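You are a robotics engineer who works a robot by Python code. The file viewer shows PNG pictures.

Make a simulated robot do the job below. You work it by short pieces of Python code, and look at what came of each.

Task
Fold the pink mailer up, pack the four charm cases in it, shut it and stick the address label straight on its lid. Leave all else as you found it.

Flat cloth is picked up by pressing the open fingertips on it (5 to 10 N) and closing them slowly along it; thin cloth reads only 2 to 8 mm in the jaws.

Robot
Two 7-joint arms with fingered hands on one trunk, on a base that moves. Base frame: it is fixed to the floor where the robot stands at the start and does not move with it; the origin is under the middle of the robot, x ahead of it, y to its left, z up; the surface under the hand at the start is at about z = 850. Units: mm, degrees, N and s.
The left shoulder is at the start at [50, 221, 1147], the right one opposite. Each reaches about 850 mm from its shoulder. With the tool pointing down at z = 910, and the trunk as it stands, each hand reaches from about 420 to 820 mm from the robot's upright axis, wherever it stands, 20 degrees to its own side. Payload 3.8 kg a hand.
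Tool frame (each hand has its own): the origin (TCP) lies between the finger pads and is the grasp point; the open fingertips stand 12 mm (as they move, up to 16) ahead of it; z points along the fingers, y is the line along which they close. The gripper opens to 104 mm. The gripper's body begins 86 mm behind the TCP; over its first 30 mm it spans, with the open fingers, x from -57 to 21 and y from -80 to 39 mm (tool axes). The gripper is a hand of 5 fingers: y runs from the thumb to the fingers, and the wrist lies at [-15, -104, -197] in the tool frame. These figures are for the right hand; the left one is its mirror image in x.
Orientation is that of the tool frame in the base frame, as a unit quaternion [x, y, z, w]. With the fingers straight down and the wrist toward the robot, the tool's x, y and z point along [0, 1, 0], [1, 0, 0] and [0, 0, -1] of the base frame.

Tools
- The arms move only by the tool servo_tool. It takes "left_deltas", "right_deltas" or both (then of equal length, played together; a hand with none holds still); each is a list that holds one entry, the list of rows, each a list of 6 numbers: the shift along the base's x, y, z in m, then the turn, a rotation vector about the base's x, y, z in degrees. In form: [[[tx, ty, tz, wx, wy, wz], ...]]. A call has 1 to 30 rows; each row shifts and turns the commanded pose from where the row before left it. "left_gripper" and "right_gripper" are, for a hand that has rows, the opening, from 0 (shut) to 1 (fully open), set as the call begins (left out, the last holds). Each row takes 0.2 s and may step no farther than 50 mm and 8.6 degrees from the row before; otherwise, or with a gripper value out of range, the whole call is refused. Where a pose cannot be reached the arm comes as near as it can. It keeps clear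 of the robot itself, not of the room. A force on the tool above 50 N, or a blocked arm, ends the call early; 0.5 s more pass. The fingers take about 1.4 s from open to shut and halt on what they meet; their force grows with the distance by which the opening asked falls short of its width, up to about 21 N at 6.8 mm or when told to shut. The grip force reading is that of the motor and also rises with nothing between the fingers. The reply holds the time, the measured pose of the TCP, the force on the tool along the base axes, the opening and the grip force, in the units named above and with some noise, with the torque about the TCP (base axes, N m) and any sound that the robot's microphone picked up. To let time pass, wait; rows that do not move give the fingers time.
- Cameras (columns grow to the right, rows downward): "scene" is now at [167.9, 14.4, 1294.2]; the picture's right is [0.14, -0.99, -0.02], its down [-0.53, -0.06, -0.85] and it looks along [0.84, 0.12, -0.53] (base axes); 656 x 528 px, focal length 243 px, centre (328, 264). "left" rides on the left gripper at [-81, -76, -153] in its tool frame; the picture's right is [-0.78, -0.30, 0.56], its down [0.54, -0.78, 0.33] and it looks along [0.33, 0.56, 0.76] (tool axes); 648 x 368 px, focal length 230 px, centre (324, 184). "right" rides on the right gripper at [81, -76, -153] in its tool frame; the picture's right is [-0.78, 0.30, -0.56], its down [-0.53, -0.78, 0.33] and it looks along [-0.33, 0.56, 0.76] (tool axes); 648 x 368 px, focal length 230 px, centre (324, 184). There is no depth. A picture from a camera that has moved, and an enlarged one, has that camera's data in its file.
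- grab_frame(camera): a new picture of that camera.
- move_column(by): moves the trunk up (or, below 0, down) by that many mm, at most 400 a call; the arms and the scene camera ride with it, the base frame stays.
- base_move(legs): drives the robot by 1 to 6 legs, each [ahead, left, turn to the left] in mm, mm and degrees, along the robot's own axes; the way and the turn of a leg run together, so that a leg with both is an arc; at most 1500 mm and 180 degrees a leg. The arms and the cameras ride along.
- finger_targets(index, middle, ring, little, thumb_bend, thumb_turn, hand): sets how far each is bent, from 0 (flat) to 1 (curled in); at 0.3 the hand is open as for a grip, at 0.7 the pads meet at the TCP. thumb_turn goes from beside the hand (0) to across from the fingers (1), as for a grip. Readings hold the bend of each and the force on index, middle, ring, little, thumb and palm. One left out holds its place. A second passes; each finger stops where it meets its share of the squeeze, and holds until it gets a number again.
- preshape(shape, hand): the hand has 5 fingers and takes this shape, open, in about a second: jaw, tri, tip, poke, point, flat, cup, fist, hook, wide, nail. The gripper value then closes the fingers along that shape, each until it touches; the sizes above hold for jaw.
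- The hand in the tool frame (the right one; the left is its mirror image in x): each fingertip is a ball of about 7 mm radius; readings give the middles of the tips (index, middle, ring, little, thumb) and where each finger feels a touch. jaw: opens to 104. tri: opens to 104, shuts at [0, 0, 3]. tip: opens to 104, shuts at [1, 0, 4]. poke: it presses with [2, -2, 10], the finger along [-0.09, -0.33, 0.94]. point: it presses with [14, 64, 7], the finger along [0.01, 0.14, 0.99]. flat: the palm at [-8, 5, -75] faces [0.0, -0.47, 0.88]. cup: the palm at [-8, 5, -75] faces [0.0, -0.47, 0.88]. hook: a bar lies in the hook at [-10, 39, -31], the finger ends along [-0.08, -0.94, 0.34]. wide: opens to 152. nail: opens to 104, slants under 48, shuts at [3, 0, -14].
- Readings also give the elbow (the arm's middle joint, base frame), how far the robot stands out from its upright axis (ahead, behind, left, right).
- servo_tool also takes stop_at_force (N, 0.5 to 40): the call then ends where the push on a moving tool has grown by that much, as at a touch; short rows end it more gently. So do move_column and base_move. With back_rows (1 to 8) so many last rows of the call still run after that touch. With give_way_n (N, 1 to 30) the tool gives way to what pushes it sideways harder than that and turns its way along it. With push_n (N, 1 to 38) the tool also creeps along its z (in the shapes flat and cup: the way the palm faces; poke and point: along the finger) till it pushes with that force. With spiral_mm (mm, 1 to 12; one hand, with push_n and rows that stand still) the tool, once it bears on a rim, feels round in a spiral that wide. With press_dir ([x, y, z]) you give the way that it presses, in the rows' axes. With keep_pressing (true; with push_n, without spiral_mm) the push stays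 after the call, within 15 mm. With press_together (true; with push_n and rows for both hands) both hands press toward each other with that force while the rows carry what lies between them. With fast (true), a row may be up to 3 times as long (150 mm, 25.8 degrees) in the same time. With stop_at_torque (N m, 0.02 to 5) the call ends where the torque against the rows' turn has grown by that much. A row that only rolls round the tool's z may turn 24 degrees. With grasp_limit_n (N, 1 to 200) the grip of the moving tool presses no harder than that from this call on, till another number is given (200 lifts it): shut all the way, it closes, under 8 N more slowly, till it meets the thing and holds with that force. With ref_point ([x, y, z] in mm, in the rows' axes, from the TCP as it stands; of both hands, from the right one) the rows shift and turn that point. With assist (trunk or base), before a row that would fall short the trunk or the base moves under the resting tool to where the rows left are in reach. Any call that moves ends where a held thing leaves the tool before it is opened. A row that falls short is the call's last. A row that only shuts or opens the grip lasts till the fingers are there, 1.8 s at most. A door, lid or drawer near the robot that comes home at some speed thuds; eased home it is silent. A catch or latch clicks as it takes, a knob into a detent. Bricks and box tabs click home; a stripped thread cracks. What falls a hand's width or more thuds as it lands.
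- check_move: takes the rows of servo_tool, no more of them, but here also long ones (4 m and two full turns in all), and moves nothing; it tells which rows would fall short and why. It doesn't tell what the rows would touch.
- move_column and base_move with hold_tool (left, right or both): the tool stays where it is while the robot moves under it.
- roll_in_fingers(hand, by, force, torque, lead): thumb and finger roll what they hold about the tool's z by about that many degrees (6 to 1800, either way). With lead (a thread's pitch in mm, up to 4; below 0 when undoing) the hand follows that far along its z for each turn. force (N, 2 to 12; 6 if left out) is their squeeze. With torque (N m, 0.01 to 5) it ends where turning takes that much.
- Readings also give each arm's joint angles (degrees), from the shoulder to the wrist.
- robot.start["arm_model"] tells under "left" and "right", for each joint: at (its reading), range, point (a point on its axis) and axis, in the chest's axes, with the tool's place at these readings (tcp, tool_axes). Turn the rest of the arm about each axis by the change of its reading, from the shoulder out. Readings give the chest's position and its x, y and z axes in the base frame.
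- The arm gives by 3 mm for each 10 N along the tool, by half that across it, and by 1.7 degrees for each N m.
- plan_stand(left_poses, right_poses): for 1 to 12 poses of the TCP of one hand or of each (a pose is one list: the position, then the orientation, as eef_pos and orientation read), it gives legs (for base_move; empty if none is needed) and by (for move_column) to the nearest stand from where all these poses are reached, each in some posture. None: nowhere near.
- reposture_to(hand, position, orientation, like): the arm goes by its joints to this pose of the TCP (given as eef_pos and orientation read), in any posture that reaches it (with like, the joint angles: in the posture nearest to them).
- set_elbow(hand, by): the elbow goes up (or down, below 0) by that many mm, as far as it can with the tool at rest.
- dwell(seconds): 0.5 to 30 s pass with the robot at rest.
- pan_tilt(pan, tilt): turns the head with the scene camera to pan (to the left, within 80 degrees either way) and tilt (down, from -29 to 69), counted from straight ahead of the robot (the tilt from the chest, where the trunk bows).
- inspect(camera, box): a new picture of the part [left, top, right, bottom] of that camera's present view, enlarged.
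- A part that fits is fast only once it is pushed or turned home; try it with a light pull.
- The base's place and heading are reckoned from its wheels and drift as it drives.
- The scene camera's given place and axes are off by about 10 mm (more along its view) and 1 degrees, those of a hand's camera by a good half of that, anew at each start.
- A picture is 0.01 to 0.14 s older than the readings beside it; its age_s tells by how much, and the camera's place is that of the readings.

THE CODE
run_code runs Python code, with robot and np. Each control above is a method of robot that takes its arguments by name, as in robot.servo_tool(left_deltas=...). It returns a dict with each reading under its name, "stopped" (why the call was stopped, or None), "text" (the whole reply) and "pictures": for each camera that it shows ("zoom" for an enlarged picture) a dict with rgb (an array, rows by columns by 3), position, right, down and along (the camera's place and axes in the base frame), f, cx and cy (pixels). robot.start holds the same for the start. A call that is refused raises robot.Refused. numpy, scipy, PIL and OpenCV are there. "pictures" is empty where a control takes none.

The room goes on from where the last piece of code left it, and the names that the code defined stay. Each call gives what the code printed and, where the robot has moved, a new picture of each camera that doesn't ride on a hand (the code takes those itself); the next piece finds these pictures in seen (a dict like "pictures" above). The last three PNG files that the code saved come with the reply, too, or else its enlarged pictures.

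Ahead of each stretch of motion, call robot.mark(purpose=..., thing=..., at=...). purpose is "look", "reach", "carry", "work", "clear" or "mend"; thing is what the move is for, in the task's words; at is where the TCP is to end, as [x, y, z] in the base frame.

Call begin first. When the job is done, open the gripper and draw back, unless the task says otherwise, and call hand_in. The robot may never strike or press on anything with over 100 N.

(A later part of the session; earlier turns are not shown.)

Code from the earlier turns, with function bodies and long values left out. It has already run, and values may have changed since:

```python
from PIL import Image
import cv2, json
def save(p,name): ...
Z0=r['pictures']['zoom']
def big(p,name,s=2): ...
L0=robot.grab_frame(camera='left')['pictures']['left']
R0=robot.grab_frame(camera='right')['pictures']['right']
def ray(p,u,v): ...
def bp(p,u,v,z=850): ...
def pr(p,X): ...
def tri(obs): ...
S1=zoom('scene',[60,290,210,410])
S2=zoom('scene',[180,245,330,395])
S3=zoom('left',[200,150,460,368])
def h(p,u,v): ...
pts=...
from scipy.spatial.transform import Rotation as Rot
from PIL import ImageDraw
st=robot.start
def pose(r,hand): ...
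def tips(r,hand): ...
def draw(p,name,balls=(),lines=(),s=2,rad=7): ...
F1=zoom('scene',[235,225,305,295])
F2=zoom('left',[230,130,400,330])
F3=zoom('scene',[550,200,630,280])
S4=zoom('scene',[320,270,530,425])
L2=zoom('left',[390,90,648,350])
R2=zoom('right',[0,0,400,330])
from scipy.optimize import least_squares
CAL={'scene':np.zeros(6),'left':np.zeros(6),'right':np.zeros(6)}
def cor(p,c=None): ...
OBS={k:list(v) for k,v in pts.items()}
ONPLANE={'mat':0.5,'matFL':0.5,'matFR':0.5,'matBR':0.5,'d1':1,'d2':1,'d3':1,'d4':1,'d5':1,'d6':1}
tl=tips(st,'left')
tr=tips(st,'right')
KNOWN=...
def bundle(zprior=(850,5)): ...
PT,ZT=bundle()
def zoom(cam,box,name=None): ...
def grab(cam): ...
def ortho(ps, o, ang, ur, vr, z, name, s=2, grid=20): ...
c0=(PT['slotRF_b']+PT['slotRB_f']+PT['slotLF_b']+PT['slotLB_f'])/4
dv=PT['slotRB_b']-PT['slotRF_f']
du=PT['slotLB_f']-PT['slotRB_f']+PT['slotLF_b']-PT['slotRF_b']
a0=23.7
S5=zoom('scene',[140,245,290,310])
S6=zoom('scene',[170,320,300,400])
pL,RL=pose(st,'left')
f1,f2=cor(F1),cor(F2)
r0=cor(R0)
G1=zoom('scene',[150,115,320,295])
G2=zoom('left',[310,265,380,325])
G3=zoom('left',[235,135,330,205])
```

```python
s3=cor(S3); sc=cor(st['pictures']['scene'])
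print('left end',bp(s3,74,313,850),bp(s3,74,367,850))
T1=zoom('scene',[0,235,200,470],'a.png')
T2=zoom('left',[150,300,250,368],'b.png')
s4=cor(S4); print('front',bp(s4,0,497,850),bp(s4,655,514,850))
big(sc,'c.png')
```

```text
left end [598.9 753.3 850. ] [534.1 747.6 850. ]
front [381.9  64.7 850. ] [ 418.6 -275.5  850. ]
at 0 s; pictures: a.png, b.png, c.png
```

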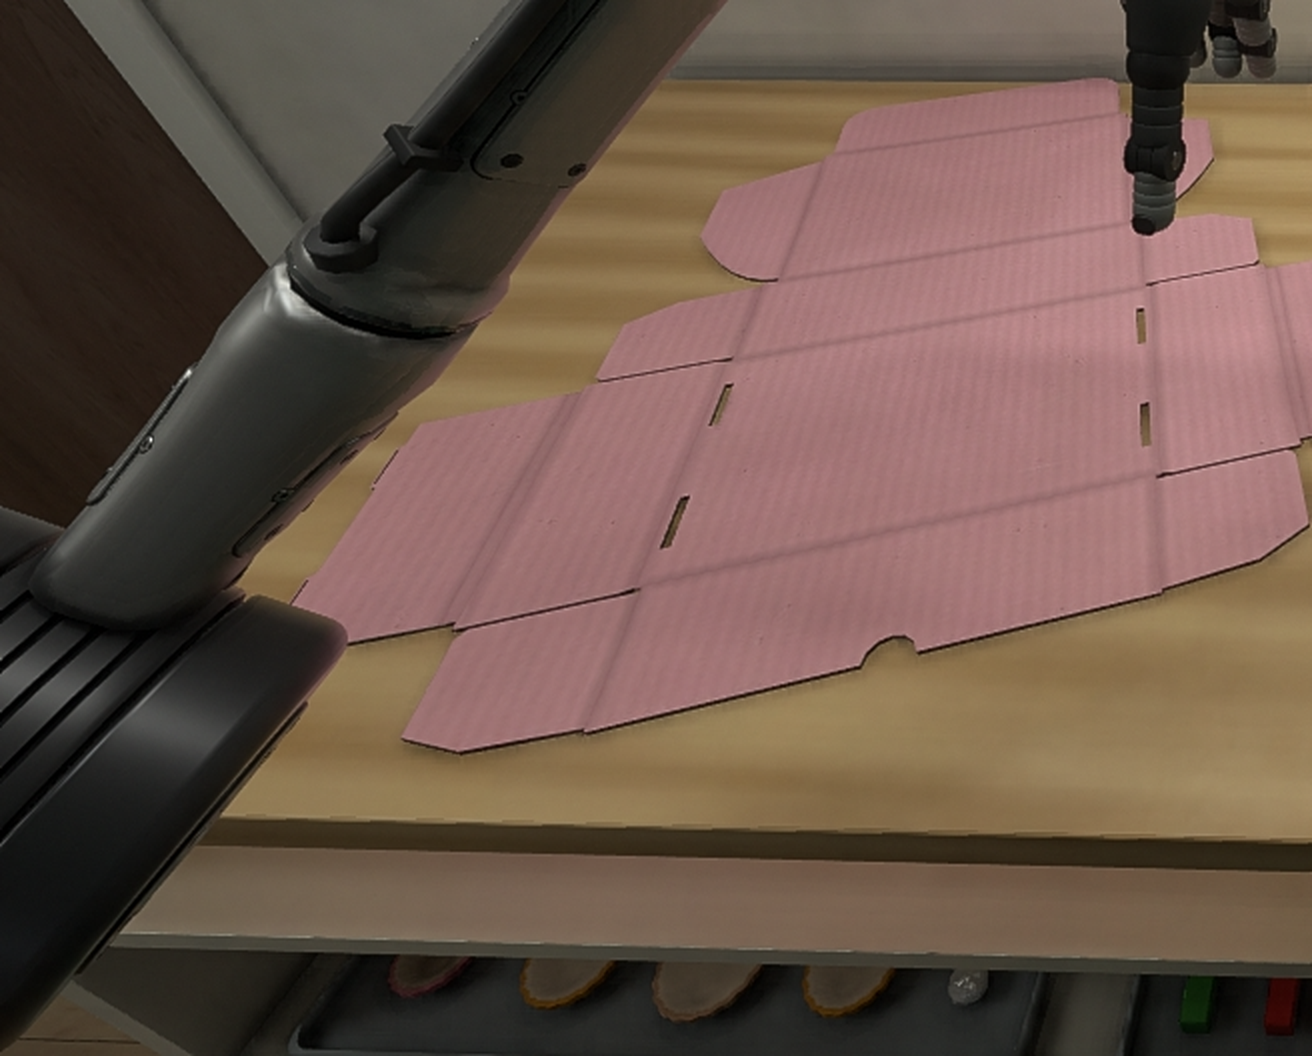

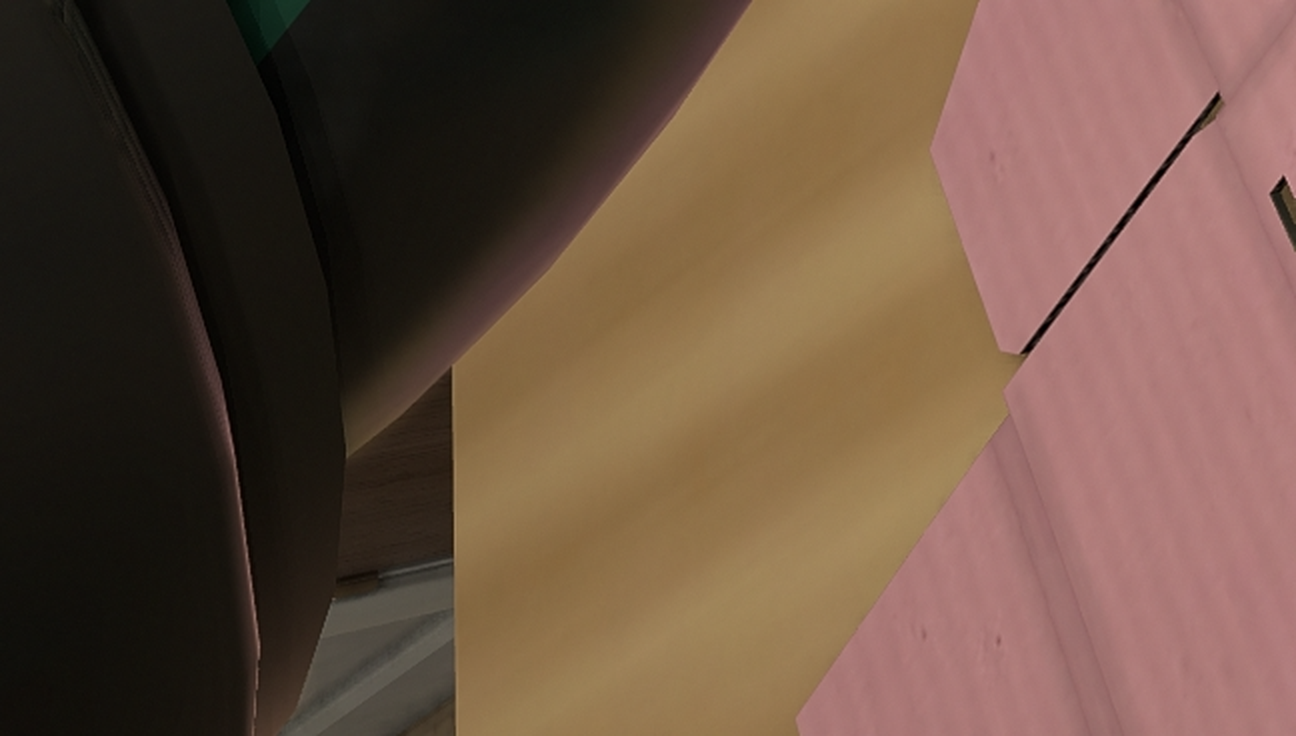

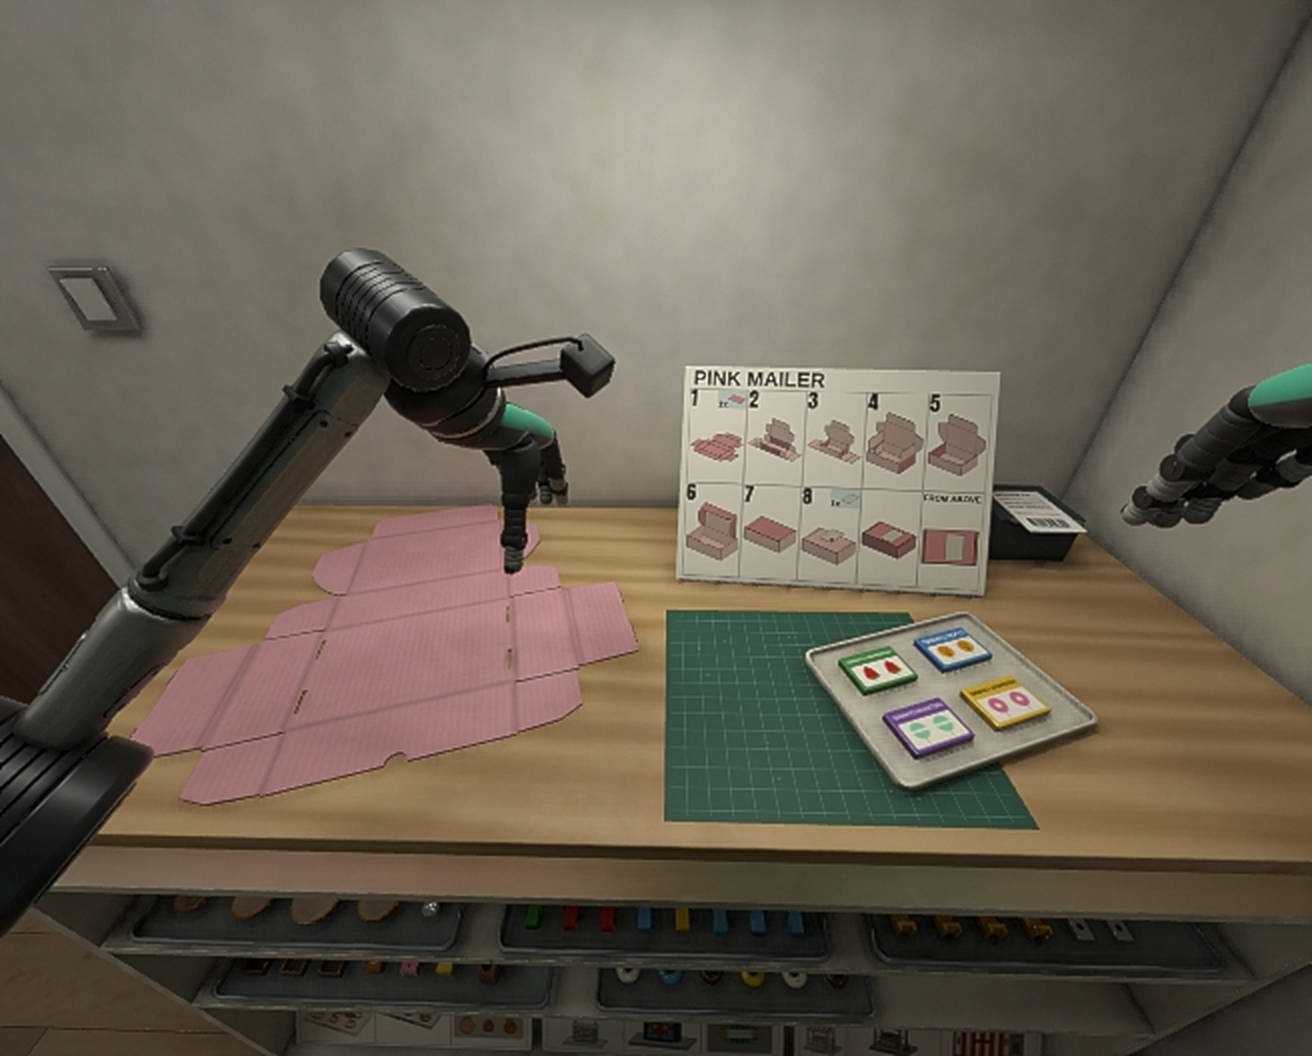

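```python
robot.mark(purpose='look',thing='floor on the way to the pink mailer',at=[556,187,1046])
r=robot.pan_tilt(pan=75,tilt=35); print(r['text'][-400:])
```

```text
.0, -19.4], [0.1, -59.4, 2.6]]
right_joint angles: [75.4, 63.1, -27.5, 126.5, -105.8, 107.8, -132.8]
right_elbow: [192.6, -475.5, 1114.5]
trunk travel left (down, up): [-225.0, 231.0]
robot x, y, heading: [0.6, -1.1, 0.1]
stands out: [631.0, 316.0, 461.0, 554.0]
chest position: [11.4, 0.0, 1152.3]
chest axes: [[0.99, 0.0, -0.1411], [0.0, 1.0, 0.0], [0.1411, 0.0, 0.99]]
head pan, tilt: [75.0, 35.0]
at 2 s; pictures: scene
```

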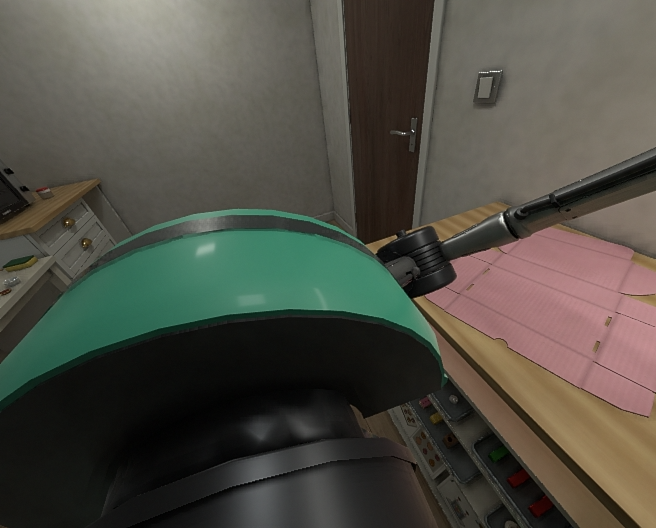

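```python
P=dict(seen['scene']);P['cam']='scene';P=cor(P)
print('room corner',bp(P,333,220,0),'desk',[bp(P,u,v,z) for u,v,z in [(98,180,850),(28,232,850),(55,258,750),(0,330,750)]])
print('table corner',bp(P,497,202,850),bp(P,366,245,850))
big(zoom('scene',[0,130,200,380]),'a.png',1.5)
AM=st['arm_model']
def fk(hand,q,chest):
    m=AM[hand]; cp,cR=chest
    Rm=np.eye(3); t=np.zeros(3); P=[];A=[]
    for i in range(7):
        p=Rm@np.array(m['point'][i])+t; a=Rm@np.array(m['axis'][i]); a/=np.linalg.norm(a)
        P.append(p);A.append(a)
        th=np.radians(q[i]-m['at'][i]); K=np.array([[0,-a[2],a[1]],[a[2],0,-a[0]],[-a[1],a[0],0]])
        Ri=np.eye(3)+np.sin(th)*K+(1-np.cos(th))*K@K
        Rm=Ri@Rm; t=Ri@(t-p)+p
    tcp=Rm@np.array(m['tcp'])+t; T=Rm@np.array(m['tool_axes']).T
    return cp+cR@tcp,cR@T,np.array(P)@cR.T+cp,np.array(A)@cR.T
def chest_of(r): return np.array(r['chest position'],float),np.array(r['chest axes'],float).T
ch=chest_of(st)
for hd in ('left','right'):
    o=fk(hd,st[hd+'_joint angles'],ch); print(o[0],o[1].round(2).tolist(),o[2][[1,3,5]])
print(robot.check_move(left_deltas=[[[0.25,0,-0.15,0,0,0]]])['text'])
print(robot.check_move(left_deltas=[[[-0.25,0,-0.15,0,0,0]]]))
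print(robot.plan_stand(left_poses=[[900,187,870,0.707,0.707,0,0]]))
```

```text
room corner [ 649.4 2567.5    0. ] desk [array([-1284.5,  2580. ,   850. ]), array([-1163.9,  1575.2,   850. ]), array([-1022.1,  1414.4,   750. ]), array([-908.2,  916.7,  750. ])]
table corner [856.  780.9 850. ] [321.2 724.  850. ]
[ 554.8  187.5 1046.1] [[0.0, 1.0, -0.0], [1.0, -0.0, 0.0], [0.0, -0.0, -1.0]] [[  50.7  221.1 1146.9]
 [ 269.2  382.4 1035.5]
 [ 450.5  202.5 1243.4]]
[ 430.1 -248.7 1133.6] [[-0.0, 1.0, 0.0], [1.0, 0.0, 0.0], [0.0, 0.0, -1.0]] [[  50.7 -221.1 1146.9]
 [ 194.  -475.3 1115.5]
 [ 325.5 -263.7 1330.9]]
left hand would fall short: row 1 (row 1: the arm is stretched; short by 34.0 mm and 0.0 degrees; the last pose is in reach with the trunk moved by -100.0 mm; with assist the robot looks for a place from which the rows are in reach)
left fingertips at the last pose, as now bent (base frame): [[863.0, 182.0, 893.0], [864.0, 199.0, 892.0], [865.0, 216.0, 896.0], [862.0, 231.0, 915.0], [746.0, 188.0, 894.0]]
{'stopped': None, 'text': 'left hand would fall short: row 1 (row 1: joint 4 at its end (1 is at the shoulder); short by 116.0 mm and 0.0 degrees; the last pose is in reach with the trunk moved by 150.0 mm; with assist the robot looks for a place from which the rows are in reach)\nleft fingertips at the last pose, as now bent (base frame): [[363.0, 182.0, 893.0], [364.0, 199.0, 892.0], [365.0, 216.0, 896.0], [362.0, 231.0, 915.0], [246.0, 188.0, 894.0]]', 'left hand would fall short': 'row 1 (row 1: joint 4 at its end (1 is at the shoulder); short by 116.0 mm and 0.0 degrees; the last pose is in reach with the trunk moved by 150.0 mm; with assist the robot looks for a place from which the rows are in reach)', 'left fingertips at the last pose, as now bent (base frame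)': [[363.0, 182.0, 893.0], [364.0, 199.0, 892.0], [365.0, 216.0, 896.0], [362.0, 231.0, 915.0], [246.0, 188.0, 894.0]], 'pictures': {}}
{'stopped': None, 'text': 'legs: [[75.0, 75.0, 0.0], [0.0, 0.0, -60.0]]\nby: -100.0', 'legs': [[75.0, 75.0, 0.0], [0.0, 0.0, -60.0]], 'by': -100.0, 'pictures': {}}
at 2 s; pictures: scene, a.png
```

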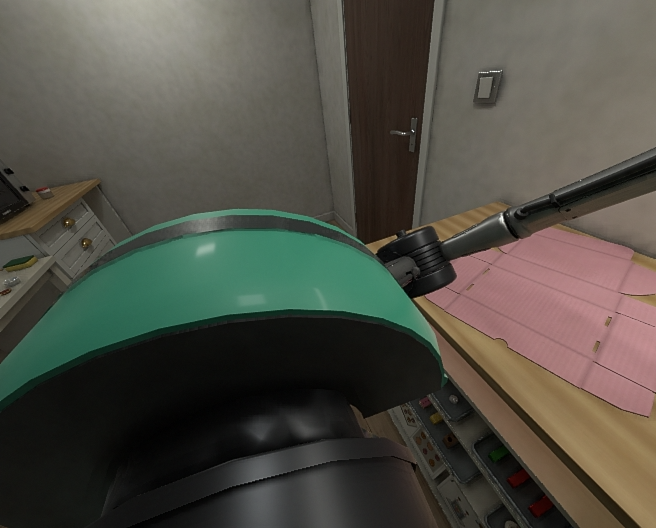

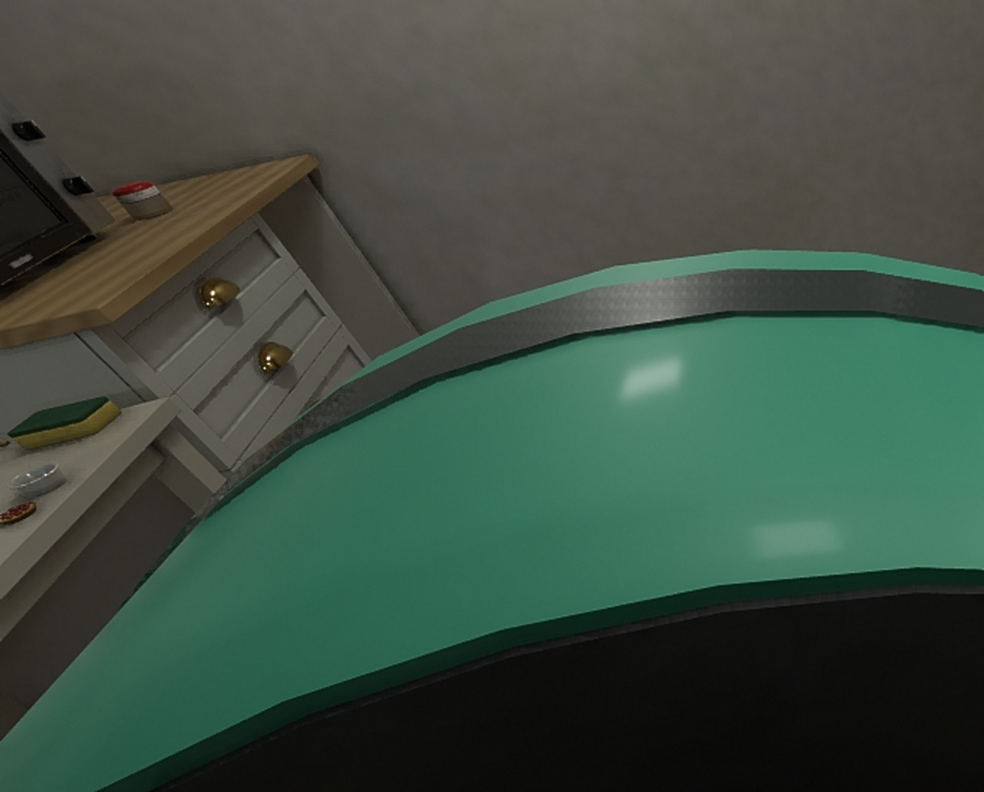

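```python
robot.mark(purpose='reach',thing='pink mailer',at=[560,330,860])
r=robot.pan_tilt(pan=0,tilt=38)
r=robot.preshape(shape='point',hand='left')
r=robot.preshape(shape='point',hand='right'); print(r['text']); LAST=r
A1=zoom('scene',[120,60,300,230]); draw(A1,'a.png',tips(r,'left'))
A2=zoom('left',[150,100,450,368]); draw(A2,'b.png',tips(r,'left'))
A3=zoom('scene',[490,90,656,230]); draw(A3,'c.png',tips(r,'right'))
```

```text
t: 6.8
left_eef_pos: [556.0, 187.4, 1045.8]
left_orientation: [0.707, 0.707, 0.0, 0.0]
left_contact_force: [0.2, 0.2, -0.3]
left_torque: [0.0, 0.02, 0.01]
left_width: 0.1
left_grasp_force: 0.0
left_shape: point
left_bend: [0.28, 1.0, 1.0, 1.0, 0.98, 0.87]
left_finger forces: [0.0, 0.1, 0.1, 0.1, 0.0, 0.1]
left_fingertips: [[-12.7, 60.2, 2.2], [9.8, -6.9, -56.7], [25.4, -10.0, -62.3], [36.8, -10.1, -67.8], [-17.9, 31.3, -27.0]]
left_joint angles: [65.2, 36.5, -31.6, 108.4, 42.5, -103.8, 37.2]
left_elbow: [265.9, 383.8, 1037.2]
right_eef_pos: [430.1, -248.9, 1133.0]
right_orientation: [0.707, 0.707, 0.001, 0.0]
right_contact_force: [0.1, -0.8, -0.5]
right_torque: [0.03, -0.01, 0.02]
right_width: 0.1
right_grasp_force: 0.1
right_shape: point
right_bend: [0.26, 0.96, 0.97, 0.95, 0.98, 0.58]
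right_finger forces: [0.0, 0.0, 0.1, 0.0, 0.0, 0.0]
right_fingertips: [[13.7, 62.4, 0.7], [-10.1, -8.3, -51.6], [-24.8, -10.4, -58.3], [-36.8, -9.7, -59.8], [19.0, 32.9, -26.7]]
right_joint angles: [75.4, 63.1, -27.5, 126.5, -105.8, 107.8, -132.8]
right_elbow: [192.6, -475.5, 1114.5]
trunk travel left (down, up): [-225.0, 231.0]
robot x, y, heading: [0.6, -1.1, 0.1]
stands out: [624.0, 316.0, 461.0, 554.0]
chest position: [11.3, 0.0, 1152.3]
chest axes: [[0.99, 0.0, -0.141], [0.0, 1.0, 0.0], [0.141, 0.0, 0.99]]
head pan, tilt: [0.1, 38.0]
at 7 s; pictures: scene, a.png, b.png, c.png
```

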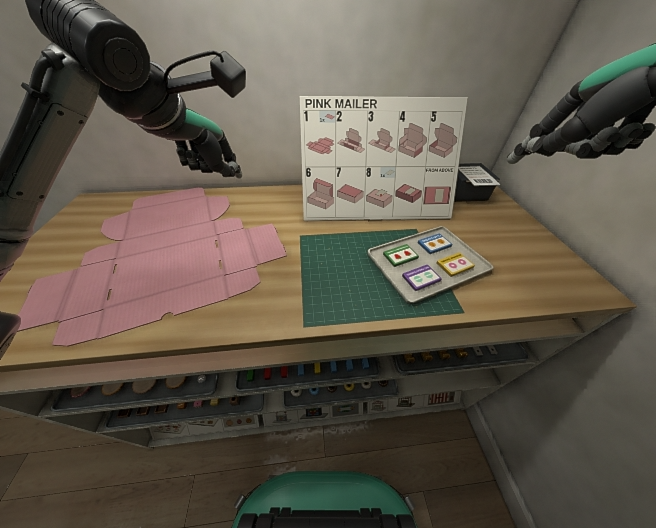

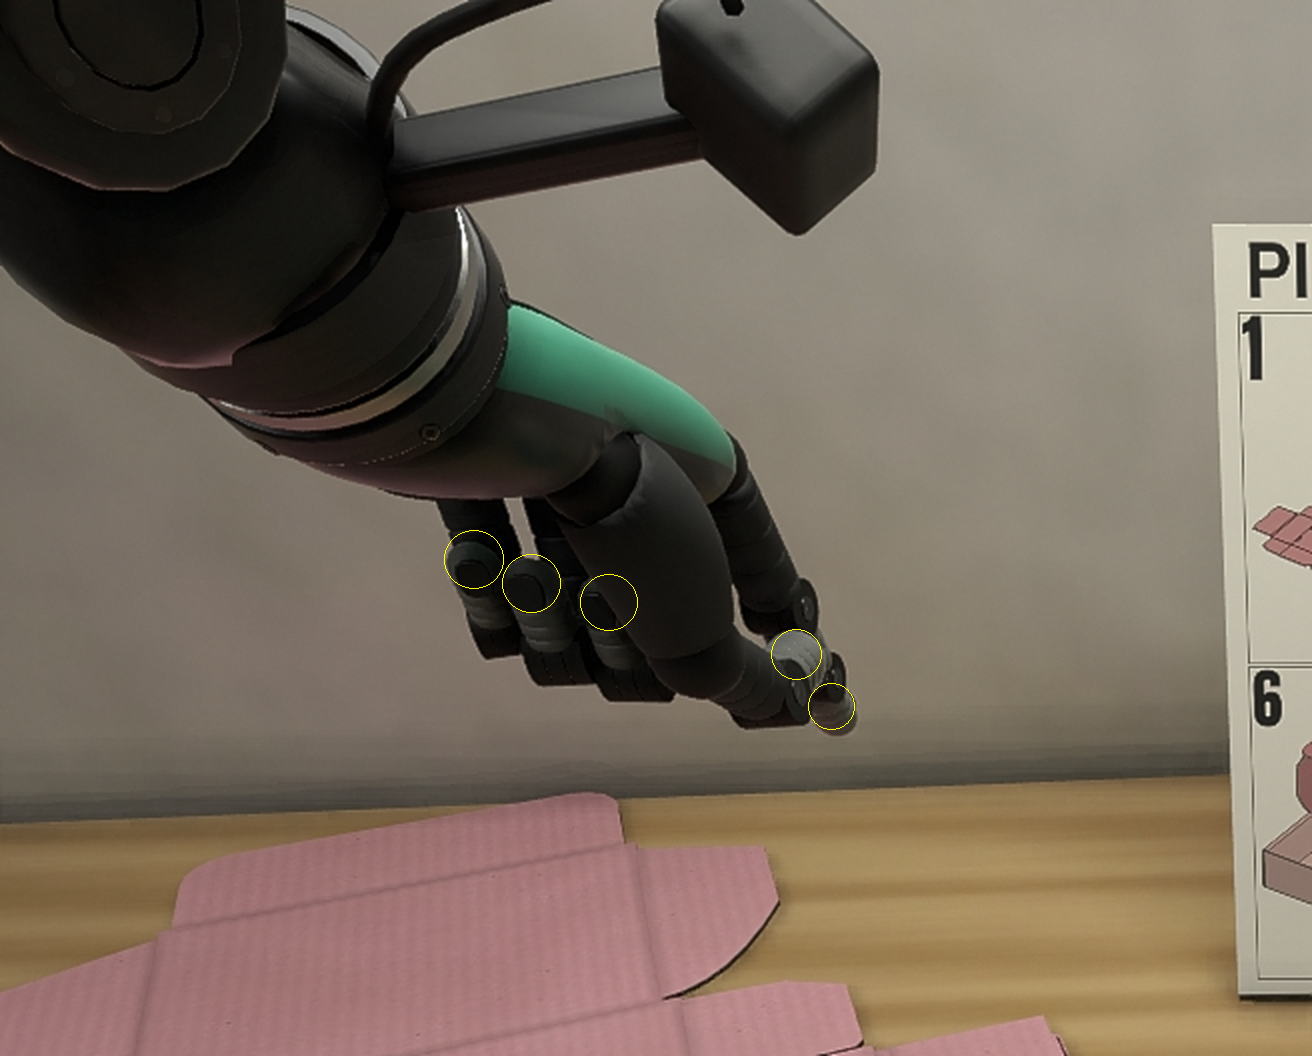

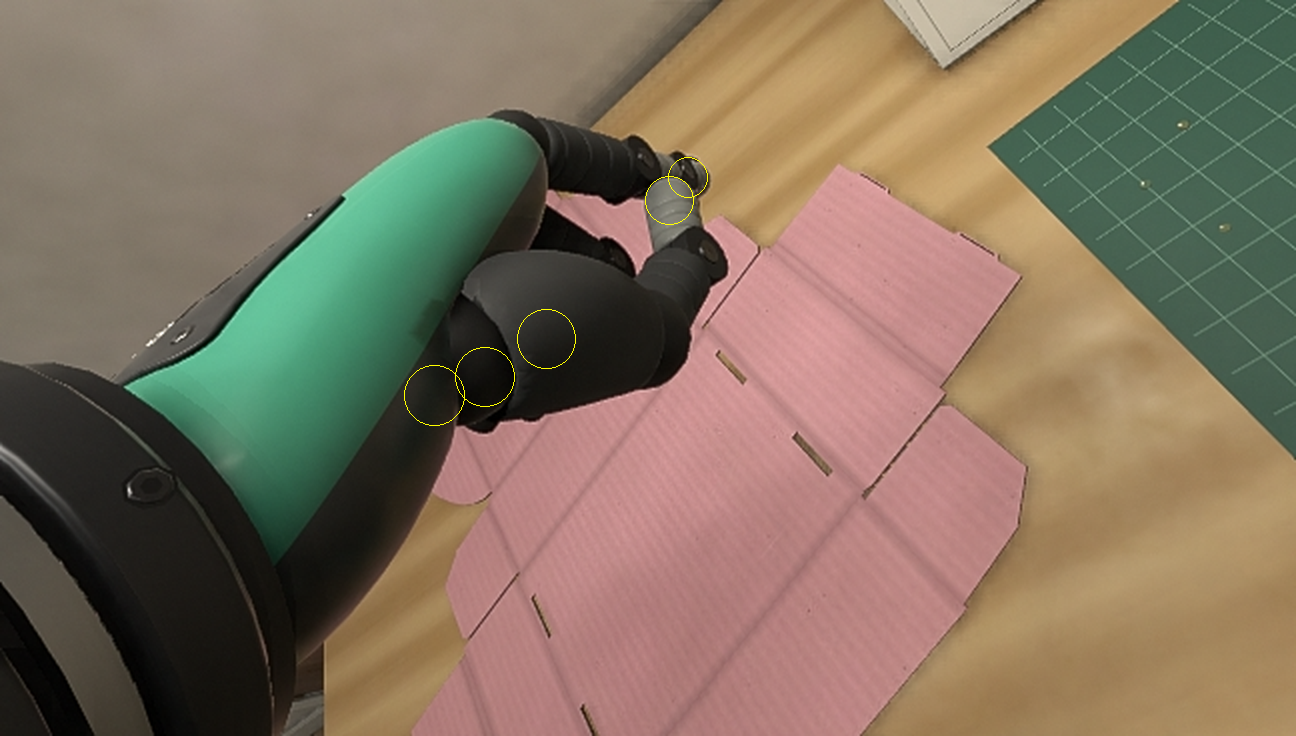

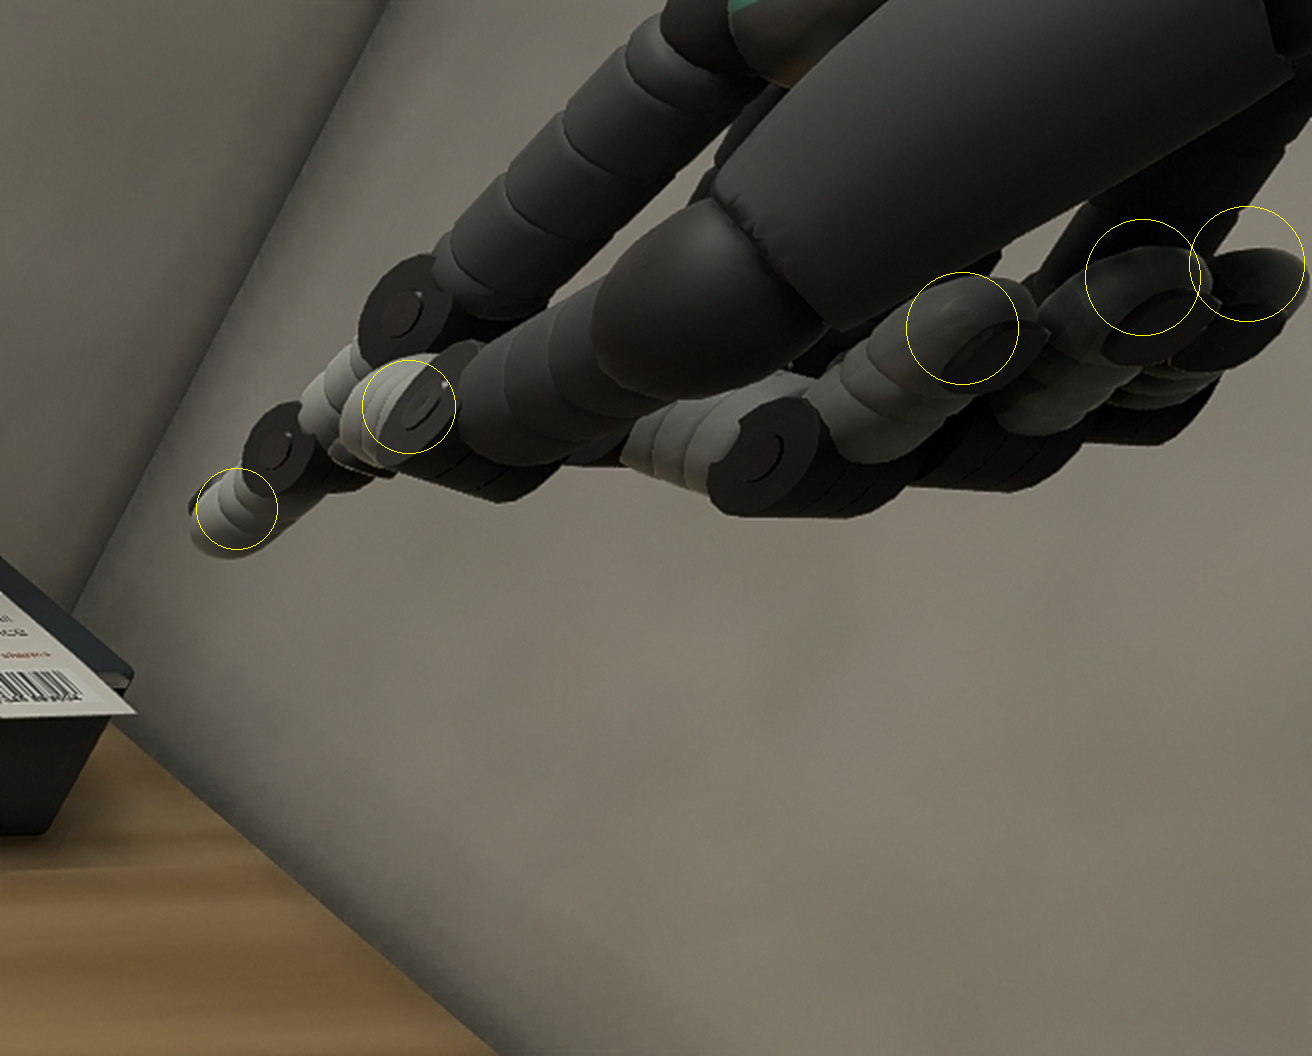

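```python
lib='''
import numpy as np
from scipy.spatial.transform import Rotation as Rot
def chain(pts,step=9):
    out=[]
    for a,b in zip(pts[:-1],pts[1:]):
        a=np.array(a,float);b=np.array(b,float); n=max(1,int(np.ceil(np.linalg.norm(a[:3]-b[:3])/max(step,min(a[3],b[3])*0.8))))
        out+=[a+(b-a)*i/n for i in range(n)]
    return out+[np.array(pts[-1],float)]
BODY=chain([(-15,-104,-197,40),(-15,-50,-125,34)])+chain([(-15,-66,-146,41),(-15,-60,-138,41)])+chain([(2,-38,-108,17),(7,16,-78,13)])+chain([(-17,-38,-108,18),(-18,18,-78,14)])+chain([(-36,-38,-108,17),(-44,12,-82,13)])+chain([(20,-85,-170,9),(75,-83,-165,9)])+[np.array((85,-83,-163,22.))]
CURL=chain([(-11,22,-76,10),(-11,18,-32,10),(-10,-7,-37,9),(-10,-7,-56,7)])+chain([(-29,20,-78,10),(-28,15,-36,10),(-26,-9,-42,9),(-25,-10,-62,7)])+chain([(-46,14,-82,10),(-42,8,-46,10),(-38,-11,-50,9),(-37,-10,-67,7)])
THP=chain([(6,-32,-85,15),(9,-16,-50,14),(11,-8,-35,11),(15,12,-22,10),(18,31,-27,7.5)])
def index_chain(pip,dip,tip): return chain([(8,22,-75,11),tuple(pip)+(10,),tuple(dip)+(9,),tuple(tip)+(7,)])
HM={'point':np.array(BODY+CURL+THP+index_chain((11,44,-37),(12,52,-13),(13,60.5,2))),
    'straight':np.array(BODY+CURL+THP+index_chain((11,60,-53),(12,83,-38),(13,99,-27)))}
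def hand_spheres(shape,hand,p,R):
    S=HM[shape].copy()
    if hand=='left': S[:,0]*=-1
    S[:,:3]=S[:,:3]@R.T+p
    return S
def Hm(axis,ang,pt):
    R=Rot.from_rotvec(np.radians(ang)*np.array(axis,float)).as_matrix(); T=np.eye(4);T[:3,:3]=R;T[:3,3]=np.array(pt)-R@np.array(pt,float); return T
def mir(P,su=1,sv=1): return [(su*u,sv*v) for u,v in P]
EAR=[(112.5,77),(179,77),(182,80),(182,126),(157,139),(112.5,141)]
FLAP=[(104.5,144),(118,148),(135,162),(152,184),(164,207),(164,260),(104.5,280)]
ANG0=dict(F=0,B=0,lid=0,tuck=0,eFL=0,eFR=0,eBL=0,eBR=0,sL=0,sR=0,iL=0,iR=0,fL=0,fR=0)
def panels(a):
    a={**ANG0,**a}; I=np.eye(4); P={}
    P['base']=([(-116,-74),(116,-74),(116,74),(-116,74)],I)
    TF=Hm((-1,0,0),a['F'],(0,-74,0)); TB=Hm((1,0,0),a['B'],(0,74,0)); TL=TB@Hm((1,0,0),a['lid'],(0,142,0))
    P['F']=([(-112.5,-143),(112.5,-143),(112.5,-74),(-112.5,-74)],TF)
    P['B']=([(-112.5,74),(112.5,74),(112.5,142),(-112.5,142)],TB)
    P['lid']=([(-104.5,142),(104.5,142),(104.5,287.5),(-104.5,287.5)],TL)
    P['tuck']=([(-100,287.5),(100,287.5),(100,333),(94,346),(82,351),(-82,351),(-94,346),(-100,333)],TL@Hm((1,0,0),a['tuck'],(0,287.5,0)))
    for s,n in ((1,'R'),(-1,'L')):
        ax=(0,-s,0)
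        P['eF'+n]=(mir(EAR,s,-1),TF@Hm(ax,a['eF'+n],(s*112.5,0,0)))
        P['eB'+n]=(mir(EAR,s,1),TB@Hm(ax,a['eB'+n],(s*112.5,0,0)))
        P['f'+n]=(mir(FLAP,s,1),TL@Hm(ax,a['f'+n],(s*104.5,0,0)))
        TS=Hm(ax,a['s'+n],(s*116,0,0)); i1=a.get('i1'+n,a['i'+n]/2)
        T1=TS@Hm(ax,i1,(s*185,0,0)); T2=T1@Hm(ax,a['i'+n]-i1,(s*191.5,0,0))
        P['s'+n]=(mir([(116,-75.5),(185,-75.5),(185,75.5),(116,75.5)],s),TS)
        P['t'+n]=(mir([(185,-72),(191.5,-72),(191.5,72),(185,72)],s),T1)
        P['i'+n]=(mir([(191.5,-72),(259,-69),(259,69),(191.5,72)],s),T2)
    return {k:(np.array(p,float),T) for k,(p,T) in P.items()}
def ppt(P,name,u,v,w=0):
    return (P[name][1]@np.array([u,v,w,1.]))[:3]
def pdist(poly,T,X):
    Y=(X-T[:3,3])@T[:3,:3]; A=poly; E=np.roll(poly,-1,0)-poly
    D=Y[:,None,:2]-A[None]; t=np.clip((D*E).sum(-1)/(E*E).sum(-1),0,1)
    d2=((D-t[...,None]*E)**2).sum(-1).min(1); c=E[None,:,0]*D[...,1]-E[None,:,1]*D[...,0]
    ins=(c>=-1e-9).all(1)|(c<=1e-9).all(1)
    return np.sqrt(np.where(ins,0,d2)+Y[:,2]**2)-0.85
'''
open('lib.py','w').write(lib); exec(lib)
def drawS(p,name,S,lines=(),s=2):
    im=Image.fromarray(p['rgb']).resize((int(p['rgb'].shape[1]*s),int(p['rgb'].shape[0]*s)),Image.LANCZOS); d=ImageDraw.Draw(im)
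    for X in S:
        dep=(X[:3]-p['position'])@p['along']
        if dep<60: continue
        u,v=pr(p,X[:3])*s; rr=X[3]*p['f']*s/dep; d.ellipse([u-rr,v-rr,u+rr,v+rr],outline=(255,255,0))
    for L in lines:
        L=np.array(L,float)
        if ((L-p['position'])@p['along']).min()<10: continue
        d.line([tuple(x) for x in pr(p,L)*s],fill=(0,255,255))
    im.save(name)
A0=zoom('scene',[20,0,280,200])
p_,R_=pose(LAST,'left'); S=hand_spheres('point','left',p_,R_.as_matrix()); drawS(A0,'a.png',S); drawS(A2,'b.png',S)
p_,R_=pose(LAST,'right'); S=hand_spheres('point','right',p_,R_.as_matrix()); drawS(A3,'c.png',S); print(len(S))
```

```text
96
at 7 s; pictures: a.png, b.png, c.png
```

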